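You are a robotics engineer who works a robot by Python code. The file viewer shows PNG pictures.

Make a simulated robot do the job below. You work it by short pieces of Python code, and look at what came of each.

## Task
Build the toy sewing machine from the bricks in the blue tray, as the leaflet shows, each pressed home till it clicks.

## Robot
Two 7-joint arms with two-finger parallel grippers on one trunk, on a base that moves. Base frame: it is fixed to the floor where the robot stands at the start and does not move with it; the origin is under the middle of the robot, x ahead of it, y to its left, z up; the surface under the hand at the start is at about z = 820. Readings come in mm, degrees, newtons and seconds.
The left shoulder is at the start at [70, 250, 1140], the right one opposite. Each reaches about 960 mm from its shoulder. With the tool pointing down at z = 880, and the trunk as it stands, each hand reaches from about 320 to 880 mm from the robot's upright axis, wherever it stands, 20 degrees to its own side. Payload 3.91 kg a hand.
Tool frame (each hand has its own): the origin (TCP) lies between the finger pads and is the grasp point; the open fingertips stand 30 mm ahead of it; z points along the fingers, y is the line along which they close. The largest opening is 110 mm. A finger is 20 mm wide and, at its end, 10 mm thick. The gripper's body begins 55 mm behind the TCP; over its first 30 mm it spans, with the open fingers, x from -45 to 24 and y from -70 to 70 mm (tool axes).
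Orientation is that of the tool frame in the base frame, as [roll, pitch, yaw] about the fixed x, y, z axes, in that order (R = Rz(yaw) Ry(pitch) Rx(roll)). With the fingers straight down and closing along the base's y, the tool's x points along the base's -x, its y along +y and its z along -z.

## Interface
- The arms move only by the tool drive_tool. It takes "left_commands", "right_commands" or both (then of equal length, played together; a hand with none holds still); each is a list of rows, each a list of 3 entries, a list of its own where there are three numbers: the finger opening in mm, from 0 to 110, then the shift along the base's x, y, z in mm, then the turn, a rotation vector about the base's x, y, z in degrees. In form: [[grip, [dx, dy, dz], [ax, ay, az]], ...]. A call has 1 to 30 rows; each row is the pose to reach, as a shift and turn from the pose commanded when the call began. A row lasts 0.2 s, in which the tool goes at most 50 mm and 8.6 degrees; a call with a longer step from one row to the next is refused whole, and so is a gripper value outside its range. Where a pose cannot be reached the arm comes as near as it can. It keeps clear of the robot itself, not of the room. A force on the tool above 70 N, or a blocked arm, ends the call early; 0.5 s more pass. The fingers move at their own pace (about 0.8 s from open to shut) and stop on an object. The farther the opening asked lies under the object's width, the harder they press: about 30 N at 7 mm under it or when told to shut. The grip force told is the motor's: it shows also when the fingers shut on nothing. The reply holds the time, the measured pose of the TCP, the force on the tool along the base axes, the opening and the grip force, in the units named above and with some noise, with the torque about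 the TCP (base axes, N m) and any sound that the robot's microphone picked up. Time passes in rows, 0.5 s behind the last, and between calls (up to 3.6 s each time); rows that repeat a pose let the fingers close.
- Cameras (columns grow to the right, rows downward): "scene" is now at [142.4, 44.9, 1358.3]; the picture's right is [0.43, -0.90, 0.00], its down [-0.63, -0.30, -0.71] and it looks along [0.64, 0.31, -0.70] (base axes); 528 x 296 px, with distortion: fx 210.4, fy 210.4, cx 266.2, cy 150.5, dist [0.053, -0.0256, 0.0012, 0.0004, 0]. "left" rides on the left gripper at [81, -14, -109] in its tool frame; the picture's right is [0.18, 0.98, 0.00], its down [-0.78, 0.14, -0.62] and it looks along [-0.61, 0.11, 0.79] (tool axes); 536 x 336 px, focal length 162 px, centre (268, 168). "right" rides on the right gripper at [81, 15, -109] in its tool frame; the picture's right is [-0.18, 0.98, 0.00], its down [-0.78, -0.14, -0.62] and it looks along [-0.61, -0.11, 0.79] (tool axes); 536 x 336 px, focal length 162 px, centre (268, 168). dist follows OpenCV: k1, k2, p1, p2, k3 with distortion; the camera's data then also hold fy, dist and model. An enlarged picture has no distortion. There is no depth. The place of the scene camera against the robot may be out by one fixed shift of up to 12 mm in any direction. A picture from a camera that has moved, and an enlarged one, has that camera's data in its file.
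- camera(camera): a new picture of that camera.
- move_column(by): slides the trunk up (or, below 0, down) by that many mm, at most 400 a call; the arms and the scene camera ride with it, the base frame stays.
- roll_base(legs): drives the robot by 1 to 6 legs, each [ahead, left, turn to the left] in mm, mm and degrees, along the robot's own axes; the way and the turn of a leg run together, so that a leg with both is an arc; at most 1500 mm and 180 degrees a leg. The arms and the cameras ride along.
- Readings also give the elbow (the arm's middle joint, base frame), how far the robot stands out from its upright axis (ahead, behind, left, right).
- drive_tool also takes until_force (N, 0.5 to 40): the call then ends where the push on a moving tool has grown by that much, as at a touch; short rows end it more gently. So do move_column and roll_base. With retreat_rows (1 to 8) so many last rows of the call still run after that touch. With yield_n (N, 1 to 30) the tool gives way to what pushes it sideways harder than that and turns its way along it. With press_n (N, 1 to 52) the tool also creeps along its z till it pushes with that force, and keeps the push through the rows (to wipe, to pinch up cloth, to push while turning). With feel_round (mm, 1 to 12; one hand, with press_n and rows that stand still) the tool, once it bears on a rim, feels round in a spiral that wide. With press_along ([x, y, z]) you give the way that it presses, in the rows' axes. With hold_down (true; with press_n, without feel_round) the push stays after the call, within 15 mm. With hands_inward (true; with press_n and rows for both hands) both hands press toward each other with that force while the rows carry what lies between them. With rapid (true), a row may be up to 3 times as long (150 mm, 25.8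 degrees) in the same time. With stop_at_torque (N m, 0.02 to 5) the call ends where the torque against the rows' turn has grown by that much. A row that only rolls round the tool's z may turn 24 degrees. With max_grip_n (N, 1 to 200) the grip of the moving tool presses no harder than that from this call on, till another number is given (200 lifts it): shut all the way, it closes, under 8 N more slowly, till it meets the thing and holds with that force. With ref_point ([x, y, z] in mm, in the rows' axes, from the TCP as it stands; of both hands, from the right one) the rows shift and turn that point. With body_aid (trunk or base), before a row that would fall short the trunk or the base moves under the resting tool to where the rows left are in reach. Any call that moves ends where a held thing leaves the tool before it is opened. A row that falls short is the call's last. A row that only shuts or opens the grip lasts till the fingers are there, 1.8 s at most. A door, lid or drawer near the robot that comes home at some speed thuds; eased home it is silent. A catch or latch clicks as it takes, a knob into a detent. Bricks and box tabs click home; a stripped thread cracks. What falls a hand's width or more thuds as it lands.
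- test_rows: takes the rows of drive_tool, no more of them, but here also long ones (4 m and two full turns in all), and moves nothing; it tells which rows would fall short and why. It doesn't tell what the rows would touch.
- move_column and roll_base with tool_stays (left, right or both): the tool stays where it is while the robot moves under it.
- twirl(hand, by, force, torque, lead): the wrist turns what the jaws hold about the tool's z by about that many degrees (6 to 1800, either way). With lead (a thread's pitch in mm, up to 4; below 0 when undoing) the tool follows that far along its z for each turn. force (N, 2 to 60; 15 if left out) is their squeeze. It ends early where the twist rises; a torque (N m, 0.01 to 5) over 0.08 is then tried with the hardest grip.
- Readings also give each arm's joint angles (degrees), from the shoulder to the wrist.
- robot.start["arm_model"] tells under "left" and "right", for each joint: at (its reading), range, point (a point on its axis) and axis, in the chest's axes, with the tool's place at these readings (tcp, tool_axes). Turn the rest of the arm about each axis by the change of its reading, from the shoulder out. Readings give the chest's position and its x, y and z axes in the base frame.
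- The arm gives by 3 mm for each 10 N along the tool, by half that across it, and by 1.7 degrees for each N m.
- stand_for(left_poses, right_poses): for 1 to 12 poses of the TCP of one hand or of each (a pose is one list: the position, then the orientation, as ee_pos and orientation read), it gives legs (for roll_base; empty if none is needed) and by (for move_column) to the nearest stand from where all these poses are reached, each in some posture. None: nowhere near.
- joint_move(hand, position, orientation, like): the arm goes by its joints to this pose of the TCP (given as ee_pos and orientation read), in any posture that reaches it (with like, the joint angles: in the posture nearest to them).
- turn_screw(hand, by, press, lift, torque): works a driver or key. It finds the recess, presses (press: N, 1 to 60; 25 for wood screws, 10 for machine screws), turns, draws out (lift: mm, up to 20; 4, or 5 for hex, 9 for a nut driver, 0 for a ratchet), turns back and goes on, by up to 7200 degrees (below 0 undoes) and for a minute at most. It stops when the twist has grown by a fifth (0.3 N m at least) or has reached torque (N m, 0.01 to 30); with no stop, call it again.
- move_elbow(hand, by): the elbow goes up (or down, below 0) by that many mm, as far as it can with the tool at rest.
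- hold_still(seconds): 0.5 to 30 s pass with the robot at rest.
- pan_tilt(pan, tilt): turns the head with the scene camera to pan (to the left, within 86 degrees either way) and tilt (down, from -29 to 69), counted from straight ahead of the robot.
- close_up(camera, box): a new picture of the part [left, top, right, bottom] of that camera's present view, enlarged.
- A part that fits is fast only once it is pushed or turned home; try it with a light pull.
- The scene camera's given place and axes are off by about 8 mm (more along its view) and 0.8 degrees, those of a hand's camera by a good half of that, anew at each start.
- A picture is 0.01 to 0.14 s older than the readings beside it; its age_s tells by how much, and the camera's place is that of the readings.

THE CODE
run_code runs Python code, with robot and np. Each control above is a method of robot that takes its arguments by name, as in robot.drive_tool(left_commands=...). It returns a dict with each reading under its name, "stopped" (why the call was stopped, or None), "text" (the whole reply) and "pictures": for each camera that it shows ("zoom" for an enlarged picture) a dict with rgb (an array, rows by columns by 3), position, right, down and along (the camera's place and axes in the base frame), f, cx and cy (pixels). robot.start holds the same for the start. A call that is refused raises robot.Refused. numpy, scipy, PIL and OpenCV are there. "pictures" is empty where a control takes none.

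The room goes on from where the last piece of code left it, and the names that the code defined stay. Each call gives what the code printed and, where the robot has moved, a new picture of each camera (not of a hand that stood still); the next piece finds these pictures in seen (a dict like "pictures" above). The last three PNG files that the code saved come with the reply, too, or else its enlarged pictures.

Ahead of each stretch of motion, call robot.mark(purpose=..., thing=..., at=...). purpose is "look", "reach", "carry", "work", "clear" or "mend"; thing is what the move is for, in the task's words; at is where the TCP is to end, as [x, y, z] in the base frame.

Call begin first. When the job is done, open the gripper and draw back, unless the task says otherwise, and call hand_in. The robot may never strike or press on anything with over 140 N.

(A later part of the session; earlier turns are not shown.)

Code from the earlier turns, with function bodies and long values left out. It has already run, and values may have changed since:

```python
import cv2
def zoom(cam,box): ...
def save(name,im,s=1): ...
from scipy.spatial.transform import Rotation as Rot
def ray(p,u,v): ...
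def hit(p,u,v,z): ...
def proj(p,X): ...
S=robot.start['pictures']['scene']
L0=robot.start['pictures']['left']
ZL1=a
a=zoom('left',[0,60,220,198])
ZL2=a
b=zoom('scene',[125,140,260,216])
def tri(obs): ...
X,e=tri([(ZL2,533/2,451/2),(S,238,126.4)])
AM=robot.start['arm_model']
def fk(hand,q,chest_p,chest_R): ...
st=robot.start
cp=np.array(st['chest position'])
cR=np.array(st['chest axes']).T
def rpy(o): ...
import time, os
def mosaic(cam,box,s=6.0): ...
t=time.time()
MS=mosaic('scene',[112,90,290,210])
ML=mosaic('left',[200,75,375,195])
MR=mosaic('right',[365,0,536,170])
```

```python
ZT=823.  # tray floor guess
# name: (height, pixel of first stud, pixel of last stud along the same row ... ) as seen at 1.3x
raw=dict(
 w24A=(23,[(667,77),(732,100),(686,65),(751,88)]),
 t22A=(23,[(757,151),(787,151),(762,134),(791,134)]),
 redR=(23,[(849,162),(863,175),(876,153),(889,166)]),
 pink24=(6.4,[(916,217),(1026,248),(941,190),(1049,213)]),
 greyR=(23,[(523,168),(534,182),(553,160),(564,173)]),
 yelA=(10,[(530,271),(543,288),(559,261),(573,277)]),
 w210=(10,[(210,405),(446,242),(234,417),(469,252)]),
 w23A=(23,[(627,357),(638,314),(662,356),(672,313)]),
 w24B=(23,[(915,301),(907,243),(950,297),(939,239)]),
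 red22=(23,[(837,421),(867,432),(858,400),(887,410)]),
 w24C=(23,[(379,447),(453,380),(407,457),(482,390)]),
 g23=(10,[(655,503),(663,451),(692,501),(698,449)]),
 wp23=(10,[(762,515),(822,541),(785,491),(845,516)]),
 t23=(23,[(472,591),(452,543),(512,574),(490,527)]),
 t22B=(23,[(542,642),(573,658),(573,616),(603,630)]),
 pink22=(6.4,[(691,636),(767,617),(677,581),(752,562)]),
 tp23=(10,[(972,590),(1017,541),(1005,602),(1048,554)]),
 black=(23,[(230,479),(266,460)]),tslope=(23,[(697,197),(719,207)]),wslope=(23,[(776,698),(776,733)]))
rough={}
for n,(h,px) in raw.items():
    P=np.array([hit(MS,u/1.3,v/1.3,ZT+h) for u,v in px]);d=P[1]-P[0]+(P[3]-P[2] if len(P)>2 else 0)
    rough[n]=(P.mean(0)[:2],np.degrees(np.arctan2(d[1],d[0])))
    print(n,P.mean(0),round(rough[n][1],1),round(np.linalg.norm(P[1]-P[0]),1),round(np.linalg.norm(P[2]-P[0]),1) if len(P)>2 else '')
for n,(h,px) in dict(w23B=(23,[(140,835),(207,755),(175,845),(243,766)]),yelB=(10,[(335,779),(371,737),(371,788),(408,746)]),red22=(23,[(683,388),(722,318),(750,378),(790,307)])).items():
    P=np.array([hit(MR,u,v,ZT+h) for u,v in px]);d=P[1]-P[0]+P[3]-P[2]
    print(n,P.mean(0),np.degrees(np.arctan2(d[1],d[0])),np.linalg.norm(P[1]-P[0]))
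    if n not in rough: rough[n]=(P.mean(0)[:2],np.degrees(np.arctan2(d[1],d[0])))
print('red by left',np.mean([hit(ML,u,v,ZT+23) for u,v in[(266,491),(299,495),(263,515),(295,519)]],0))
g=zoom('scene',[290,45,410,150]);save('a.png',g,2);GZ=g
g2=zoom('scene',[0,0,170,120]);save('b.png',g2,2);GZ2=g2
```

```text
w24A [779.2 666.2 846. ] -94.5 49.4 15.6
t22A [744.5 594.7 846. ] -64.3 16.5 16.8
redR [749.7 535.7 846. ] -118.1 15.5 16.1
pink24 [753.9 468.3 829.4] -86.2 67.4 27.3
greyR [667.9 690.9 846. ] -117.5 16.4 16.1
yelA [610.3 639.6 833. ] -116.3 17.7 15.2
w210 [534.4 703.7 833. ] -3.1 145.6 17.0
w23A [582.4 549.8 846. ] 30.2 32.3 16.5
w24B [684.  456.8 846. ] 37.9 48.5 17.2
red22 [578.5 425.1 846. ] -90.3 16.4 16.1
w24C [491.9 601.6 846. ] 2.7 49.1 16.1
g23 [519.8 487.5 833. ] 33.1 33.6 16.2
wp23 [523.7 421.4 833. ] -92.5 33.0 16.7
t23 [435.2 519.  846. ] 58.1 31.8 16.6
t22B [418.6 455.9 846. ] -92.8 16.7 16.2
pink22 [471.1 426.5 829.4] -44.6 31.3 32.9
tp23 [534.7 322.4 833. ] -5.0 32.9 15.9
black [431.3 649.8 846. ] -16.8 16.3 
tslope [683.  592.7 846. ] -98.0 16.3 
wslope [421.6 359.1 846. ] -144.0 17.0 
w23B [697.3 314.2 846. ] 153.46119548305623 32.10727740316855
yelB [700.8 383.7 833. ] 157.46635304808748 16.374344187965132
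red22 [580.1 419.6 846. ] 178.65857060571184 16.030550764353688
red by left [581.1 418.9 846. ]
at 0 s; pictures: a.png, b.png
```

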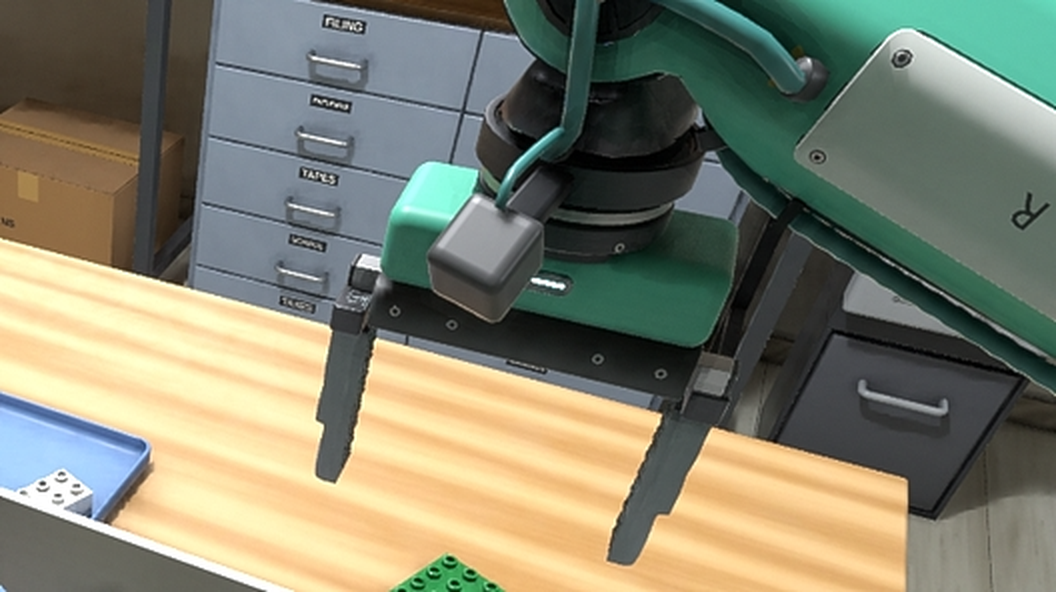

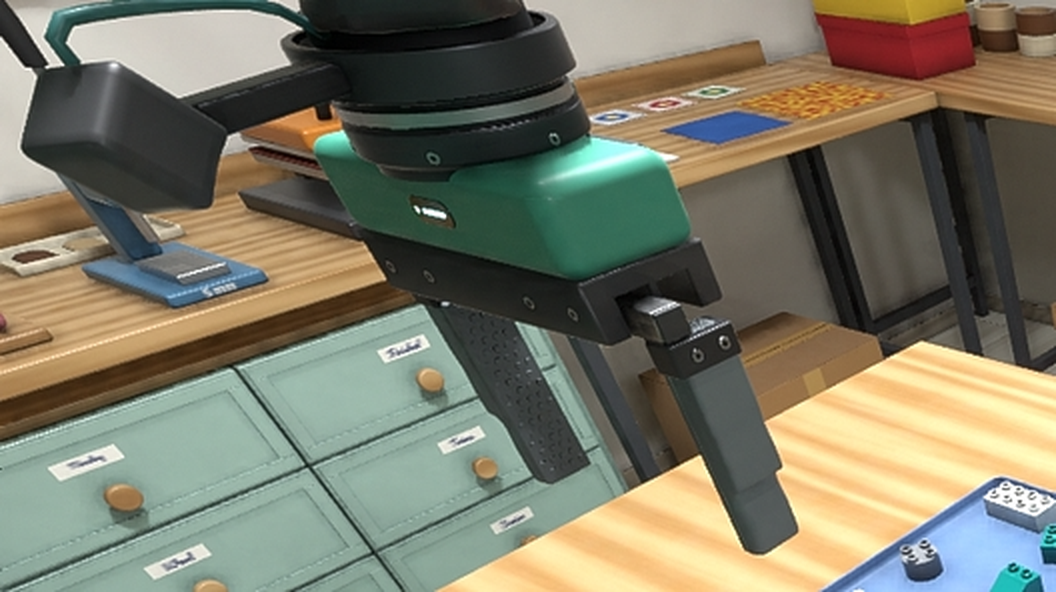

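```python
from scipy.optimize import least_squares
def Rz(d): return Rot.from_euler('z',d,degrees=True).as_matrix()
def Rdown(yaw): return rpy([180,0,yaw])
LEAF=np.array([[433,252,1085],[412,-178,1085],[560,-181,822],[583,245,822.]])
lp=np.array([LEAF[0]+(LEAF[1]-LEAF[0])*a+(LEAF[3]-LEAF[0])*b for a in np.linspace(0,1,30) for b in np.linspace(0,1,20)])
def clear(pts):
    seg=[(pts[1],pts[3]),(pts[3],pts[5])]
    P=np.vstack([np.linspace(a,b,25) for a,b in seg])
    return np.sqrt(((P[:,None]-lp[None])**2).sum(2)).min()
rng=np.array(AM['left']['range'])
def ik(p,R,cp,cR,q0,w=0.02,qp=None,hand='left'):
    qp=q0 if qp is None else qp
    def f(q):
        a,b,_,_=fk(hand,q,cp,cR);return np.r_[a-p,Rot.from_matrix(b@R.T).as_rotvec()*200,w*(q-qp)]
    s=least_squares(f,np.clip(q0,rng[:,0]+1,rng[:,1]-1),bounds=(rng[:,0],rng[:,1]),max_nfev=40)
    return s.x,np.linalg.norm(s.fun[:6])
keys=[((700,10,960),66),((665,-60,860),66),((735,85,860),66),((779,666,860),176),((779,666,860),86),((535,704,860),177),((418,456,860),180),((418,456,960),180),((421,359,860),130),((697,314,860),150)]
for hd,y0,by in[(-30,200,170),(-40,220,170),(-50,240,170)]:
    c=np.array([3,y0,1140+by]);R=Rz(hd);print(hd)
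    for p,yw in keys:
        q,e=ik(np.array(p),Rdown(yw),c,R,np.array(st['left_joint angles']))
        pts=fk('left',q,c,R)[2];print('  ',p,yw,q,round(e,1),pts[3],round(clear(pts)))
```

```text
-30
   (700, 10, 960) 66 [-66.  147.   35.6  95.6 110.  -34.5 -38.1] 111.2 [ 564.2  402.3 1436.5] 260
   (665, -60, 860) 66 [ 58.2  12.8 -68.9  54.5  57.6 -82.2 -45.8] 0.0 [ 513.7  272.9 1110.7] 73
   (735, 85, 860) 66 [ 54.   29.  -63.   63.   59.2 -82.5 -55.4] 0.0 [ 530.   388.1 1108.7] 147
   (779, 666, 860) 176 [ 20.1  68.8 -30.7  52.4  79.3 -71.1  -0.6] 0.0 [ 429.4  666.8 1173.2] 333
   (779, 666, 860) 86 [ 21.   69.3 -32.7  52.3  80.4 -70.5 -90.5] 0.0 [ 430.7  667.3 1176.6] 333
   (535, 704, 860) 177 [ -5.4 104.4 -64.9  96.5 113.9 -20.9   8. ] 0.0 [ 394.2  712.8 1392.7] 360
   (418, 456, 860) 180 [-16.7  92.  -42.1 130.8  44.5 -48.   88.5] 0.0 [ 397.1  720.9 1308.2] 207
   (418, 456, 960) 180 [  6.4 106.4 -56.9 141.5  57.1 -47.3  85. ] 0.0 [ 378.4  717.9 1409.1] 215
   (421, 359, 860) 130 [ -8.4  70.4 -35.9 131.6  44.4 -74.   33.5] 0.0 [ 367.   707.  1165.5] 111
   (697, 314, 860) 150 [ 29.1  54.5 -42.2  88.7  59.6 -82.7  21.9] 0.0 [ 457.8  591.3 1106.9] 213
-40
   (700, 10, 960) 66 [ 56.3  36.5 -58.2  77.7  62.2 -93.4 -41.2] 0.0 [ 573.8  358.3 1137. ] 153
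   (665, -60, 860) 66 [ 50.4  22.8 -56.   64.   51.3 -87.  -42.9] 0.0 [ 530.9  284.1 1081.9] 73
   (735, 85, 860) 66 [ 47.3  40.8 -56.8  71.6  60.1 -82.6 -50.5] 0.0 [ 556.2  404.5 1107.6] 165
   (779, 666, 860) 176 [-17.5  83.  -18.8  58.7 104.5 -55.8   0.3] 0.0 [ 469.3  669.8 1253.6] 324
   (779, 666, 860) 86 [-17.7  82.9 -18.4  58.7 104.3 -56.  -89.7] 0.0 [ 469.   669.9 1252.9] 324
   (535, 704, 860) 177 [ 16.1 107.4 -96.6  98.4 130.2 -13.1  -6. ] 0.0 [ 439.1  683.6 1407.4] 336
   (418, 456, 860) 180 [ -6.3  98.3 -65.3 133.2  30.5 -38.5 109. ] 0.1 [ 478.9  664.4 1350.3] 207
   (418, 456, 960) 180 [ 21.4 112.9 -82.3 144.   48.4 -40.1  92.9] 1.9 [ 418.1  686.2 1440.2] 215
   (421, 359, 860) 130 [-22.8  80.9 -31.7 134.9  40.6 -61.9  48.7] 0.0 [ 456.6  676.7 1237.4] 111
   (697, 314, 860) 150 [ 14.5  66.1 -33.6  94.6  64.9 -75.7  27.8] 0.0 [ 491.3  605.9 1149.4] 220
-50
   (700, 10, 960) 66 [ 48.9  48.1 -51.   84.6  63.7 -93.1 -37.4] 0.0 [ 596.6  365.8 1138.6] 161
   (665, -60, 860) 66 [ 48.7  36.3 -58.5  71.8  58.4 -83.7 -36. ] 0.0 [ 572.2  295.2 1100.7] 104
   (735, 85, 860) 66 [ 38.3  52.  -49.3  78.5  62.4 -80.9 -46.4] 0.0 [ 579.9  414.8 1117.6] 174
   (779, 666, 860) 176 [-10.3  95.9 -63.5  61.9 152.6 -37.5 -18.9] 0.0 [ 550.1  595.6 1332.8] 304
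   (779, 666, 860) 86 [  -3.9   95.6  -68.6   61.8  150.6  -37.9 -107.8] 0.1 [ 547.5  598.9 1331.4] 304
   (535, 704, 860) 177 [-31.6 106.3 -79.9  98.6  74.3  22.6  67. ] 0.0 [ 567.1  559.  1389.6] 308
   (418, 456, 860) 180 [  4.1 100.8 -87.1 134.5  12.9 -34.1 129.9] 0.1 [ 537.4  605.8 1367.2] 207
   (418, 456, 960) 180 [  45.3  121.6 -111.4  144.    47.5  -38.2   87.9] 9.2 [ 412.   683.3 1442.2] 218
   (421, 359, 860) 130 [-22.1  91.6 -45.6 137.1  30.1 -49.5  70.6] 0.0 [ 549.8  596.8 1303.3] 111
   (697, 314, 860) 150 [ -6.3  81.  -26.1  99.   74.3 -60.2  34.8] 0.0 [ 543.8  593.8 1238.7] 222
at 0 s; pictures: none, as the robot has not moved
```

```python
robot.mark(purpose='reach',thing='bricks in the blue tray and the baseplate (take a stand)',at=[556,378,1354])
r=robot.move_column(by=200);print(r['stopped'],r['right_ee_pos'],r['right_elbow'])
if r['stopped'] is None:
    r=robot.roll_base(legs=[[0,220,0],[0,0,-35]]);print(r['text'])
last=r
```

```text
None [575.4, 57.6, 1255.5] [469.4, -284.5, 1343.7]
t: 6.9
left_ee_pos: [556.9, 372.7, 1354.8]
left_orientation: [-180.0, -0.1, 144.7]
left_contact_force: [0.2, 0.4, -0.4]
left_wrist_torque: [-0.01, -0.02, 0.05]
left_width: 109.9
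left_gripper_force: 0.1
left_joint angles: [19.3, 115.8, 0.7, 122.3, 122.0, -93.9, 29.1]
left_elbow: [379.1, 696.9, 1508.5]
right_ee_pos: [502.0, -68.5, 1255.9]
right_orientation: [-179.8, -0.1, 144.7]
right_contact_force: [-0.3, 0.3, 0.5]
right_wrist_torque: [0.01, 0.0, 0.0]
right_width: 109.6
right_gripper_force: 0.0
right_joint angles: [89.8, 7.9, -73.3, 84.6, -91.9, 106.5, -103.5]
right_elbow: [218.1, -285.7, 1341.6]
trunk travel left (down, up): [-774.0, 166.0]
robot x, y, heading: [-0.4, 217.0, -35.0]
stands out: [623.0, 290.0, 698.0, 357.0]
chest position: [4.4, 218.7, 1339.4]
chest axes: [[0.8162, -0.5778, -0.0033], [0.5778, 0.8162, -0.0014], [0.0035, -0.0007, 1.0]]
head pan, tilt: [25.7, 44.4]
at 7 s; pictures: scene, right, left
```

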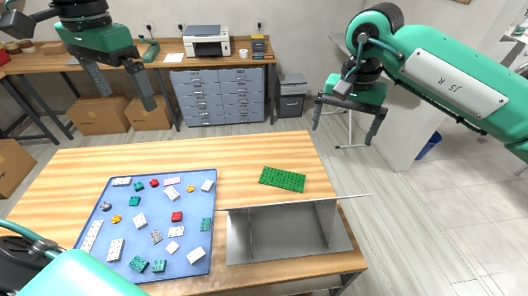

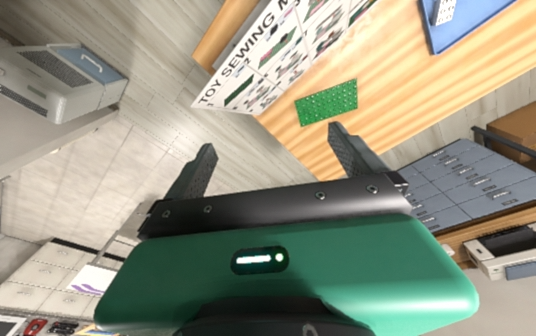

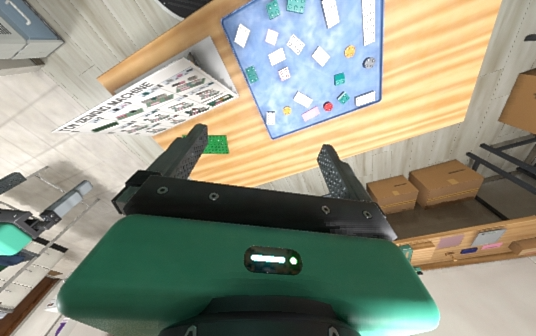

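```python
LL=mosaic('left',[50,50,245,142]);RL=mosaic('right',[188,0,385,120])
save('a.png',LL,1.3)
def rectify(p,O,U,V,w,h,s,interp=cv2.INTER_CUBIC):
    a,b=np.meshgrid(np.arange(int(w*s))/s,np.arange(int(h*s))/s)
    X=O+a[...,None]*U+b[...,None]*V
    uv=proj(p,X.reshape(-1,3)).reshape(a.shape+(2,)).astype(np.float32)
    return cv2.remap(p['rgb'],uv[...,0],uv[...,1],interp)
LO=LEAF[1].copy();LU=LEAF[0]-LEAF[1];LU/=np.linalg.norm(LU);LV=LEAF[2]-LEAF[1];LV-=LU*(LV@LU);LV/=np.linalg.norm(LV)
save('b.png',rectify(LL,LO-20*LU-20*LV,LU,LV,470,340,3.2))
save('c.png',rectify(RL,LO-20*LU-20*LV,LU,LV,470,340,3.2))
```

```text
at 7 s; pictures: a.png, b.png, c.png
```

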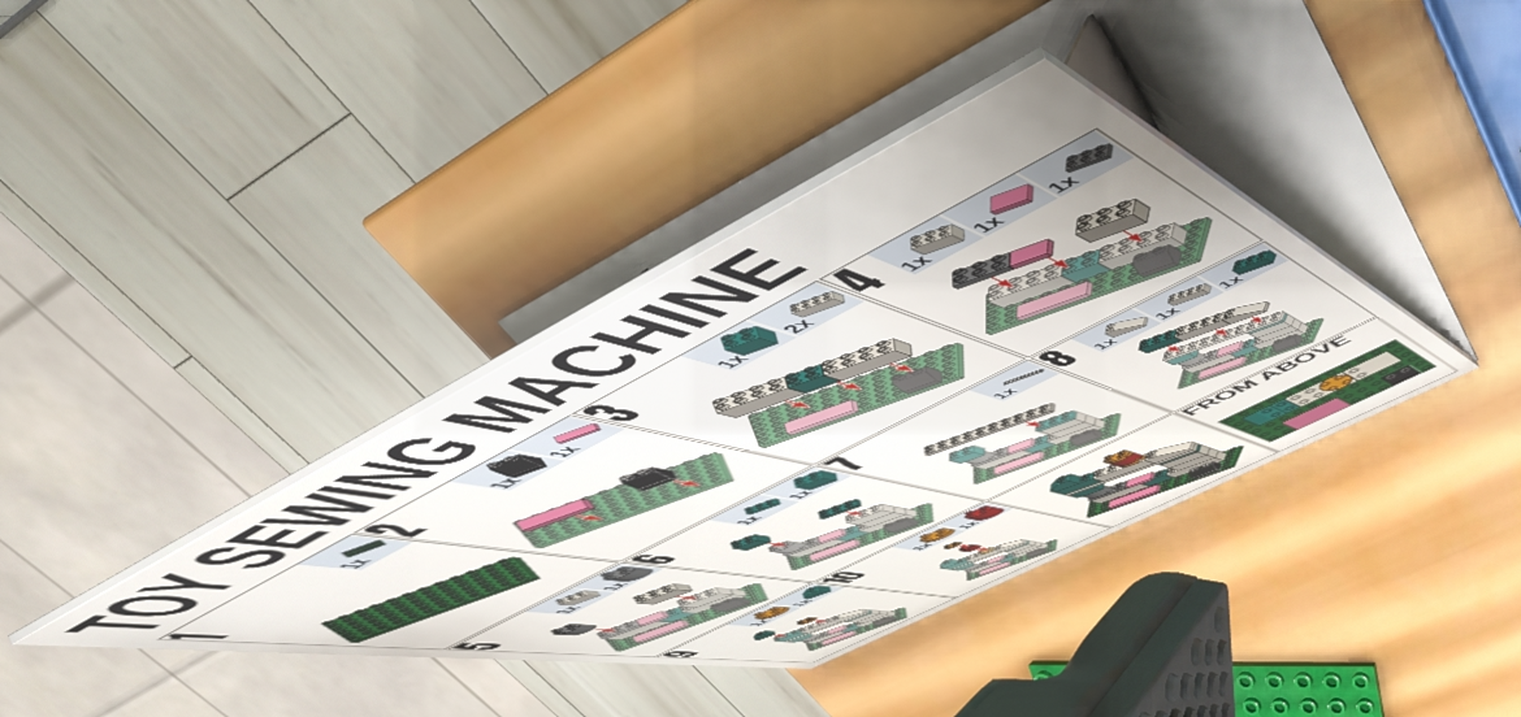

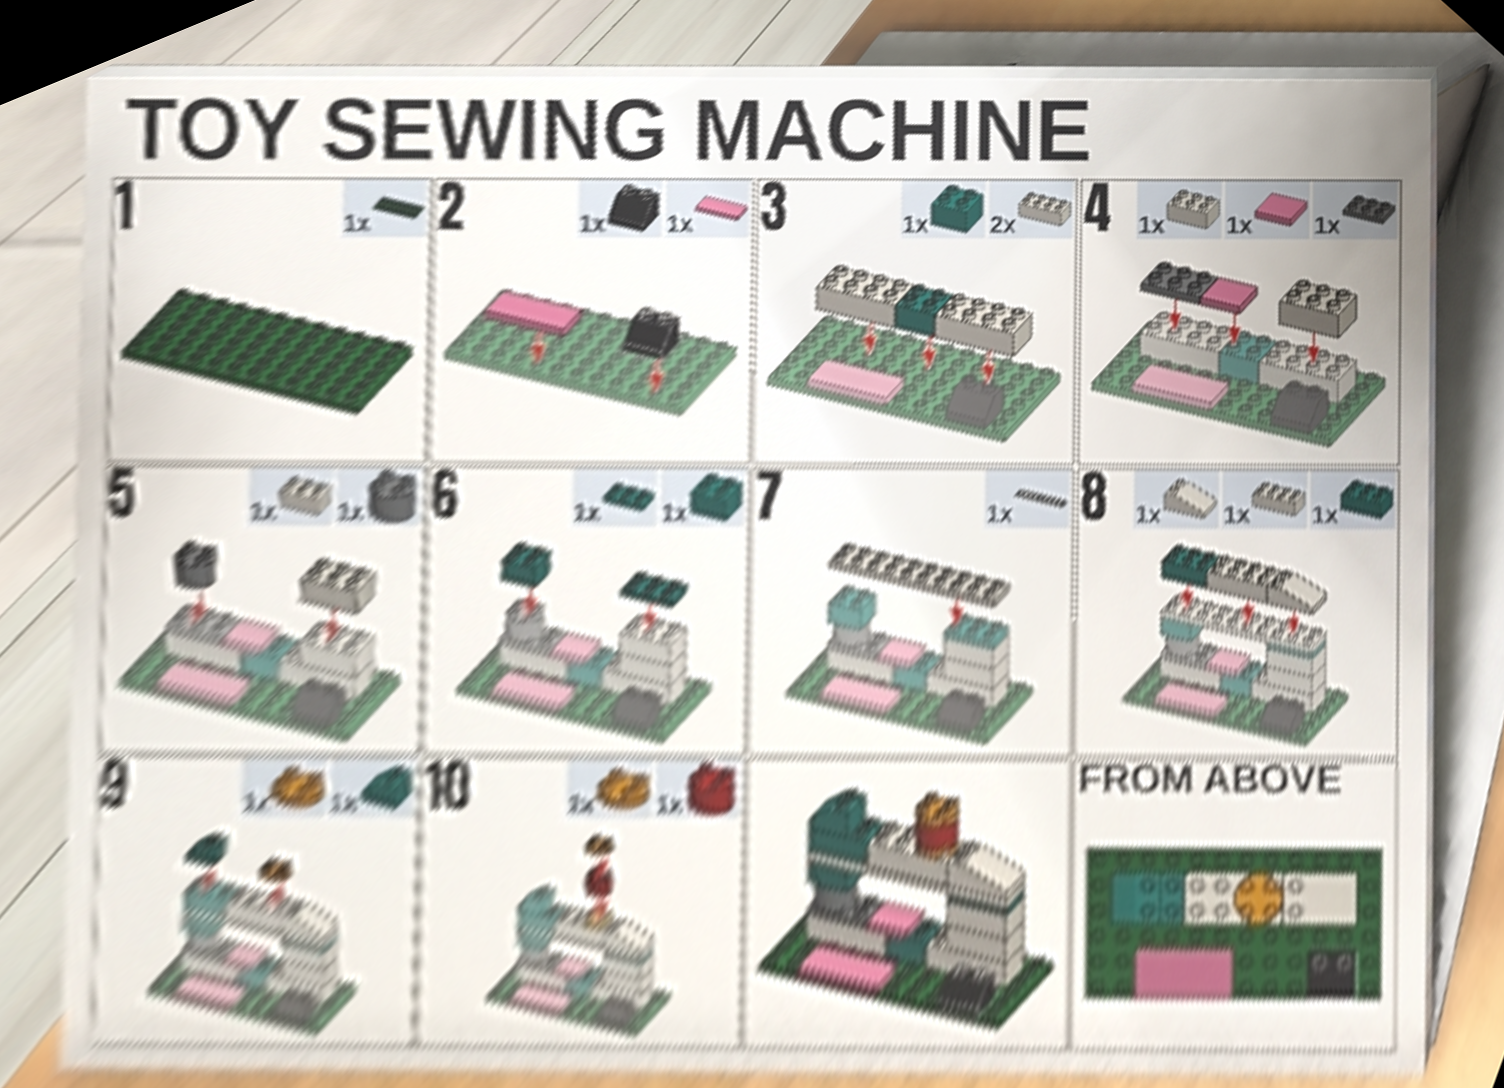

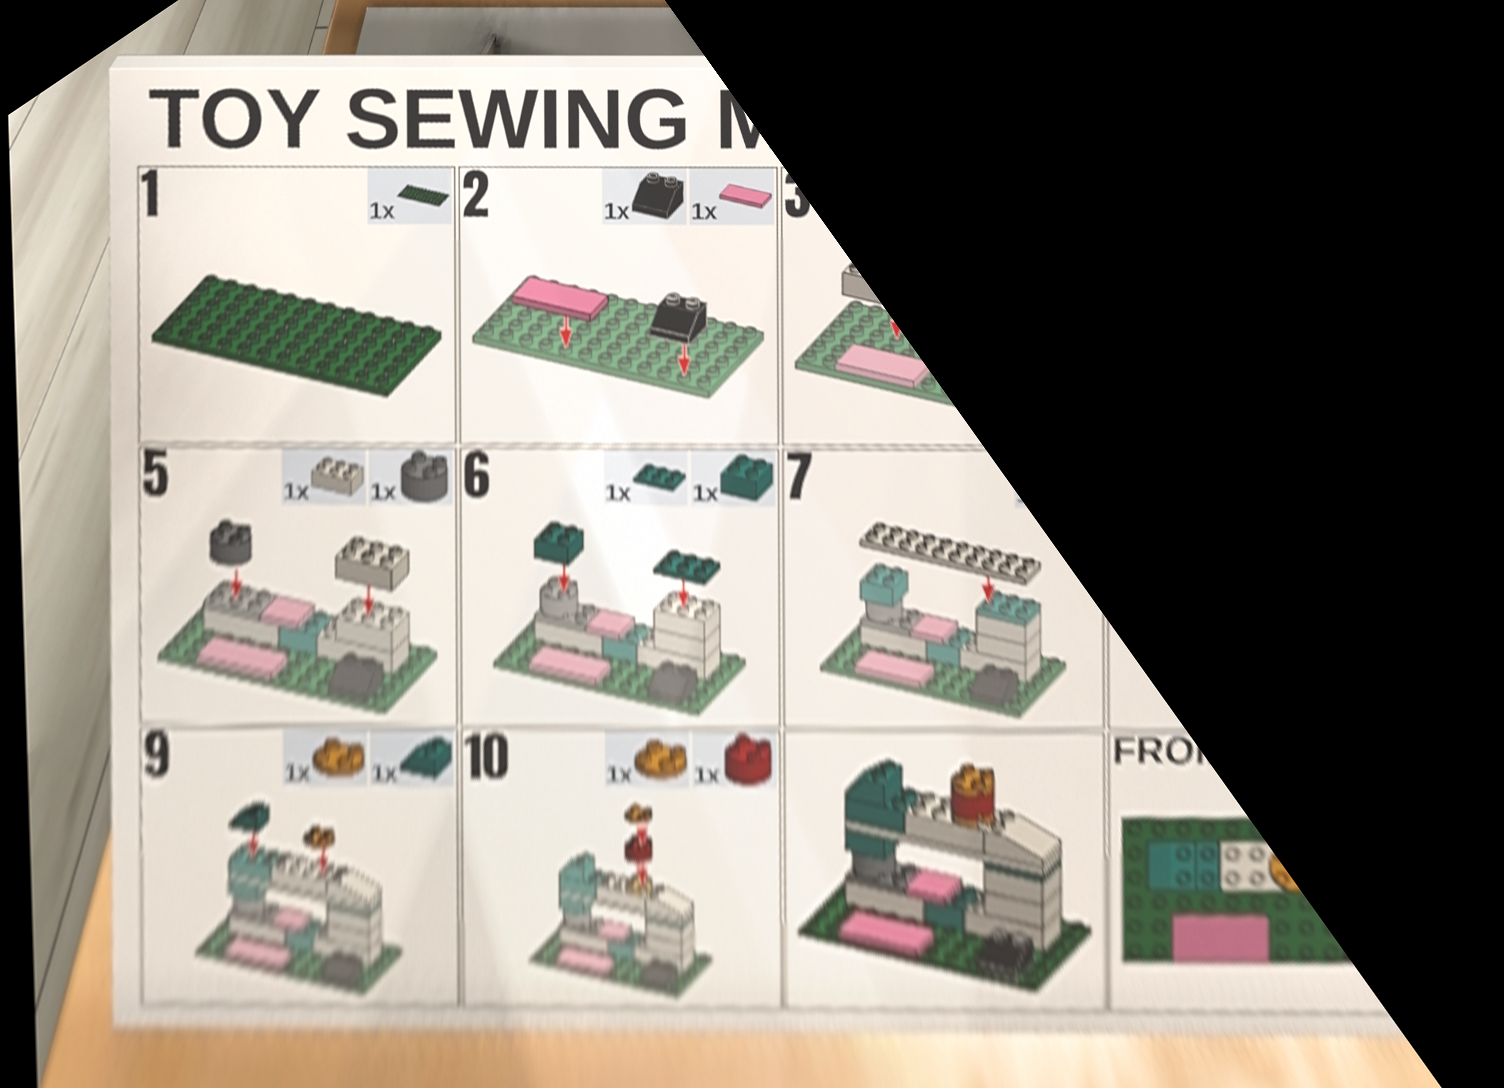

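```python
np.set_printoptions(precision=2,suppress=True,linewidth=160)
for i in range(3):
    r=robot.camera(camera='left');p=r['pictures']['left'];print(r.keys(),r['text'][:200],p['position'],p['along'])
print(seen['left']['position'],last['pictures'].keys(),LL['position'],LL['spread'])
for h in('left','right'):
    for rr,pp in((st,st['pictures'][h]),(last,seen[h])):
        Rt=rpy(rr[h+'_orientation']);print(h,Rt.T@(pp['position']-np.array(rr[h+'_ee_pos'])),Rt.T@pp['right']*100,Rt.T@pp['along']*100)
MS2=mosaic('scene',[70,165,220,286]);MS2b=mosaic('scene',[240,155,328,204]);ML2=mosaic('left',[218,0,388,142]);MR2b=mosaic('right',[285,74,374,130]);ML2b=mosaic('left',[160,115,249,171])
save('a.png',MS2,1.4);save('b.png',ML2,1.2)
im=rectify(LL,LO+200*LU+95*LV,LU,LV,225,200,6);save('c.png',im)
```

```text
dict_keys(['stopped', 'text', 'taken', 'pictures']) taken [ 483.4  407.5 1464.5] [ 0.55 -0.26 -0.79]
dict_keys(['stopped', 'text', 'taken', 'pictures']) taken [ 483.4  407.5 1464.5] [ 0.55 -0.26 -0.79]
dict_keys(['stopped', 'text', 'taken', 'pictures']) taken [ 483.4  407.5 1464.5] [ 0.55 -0.26 -0.79]
[ 483.4  407.5 1464.5] dict_keys([]) [ 483.4  407.5 1464.5] [0. 0. 0.]
left [  80.33  -14.56 -108.6 ] [17.38 98.48  0.03] [-60.47  10.64  78.93]
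left [  80.29  -14.07 -109.56] [17.7  98.41  0.07] [-60.46  10.83  78.91]
right [  79.05   14.85 -109.05] [-17.91  98.39  -0.13] [-60.78 -10.96  78.65]
right [  80.45   15.21 -108.81] [-17.82  98.4   -0.18] [-60.41 -10.79  78.96]
at 7 s; pictures: a.png, b.png, c.png
```

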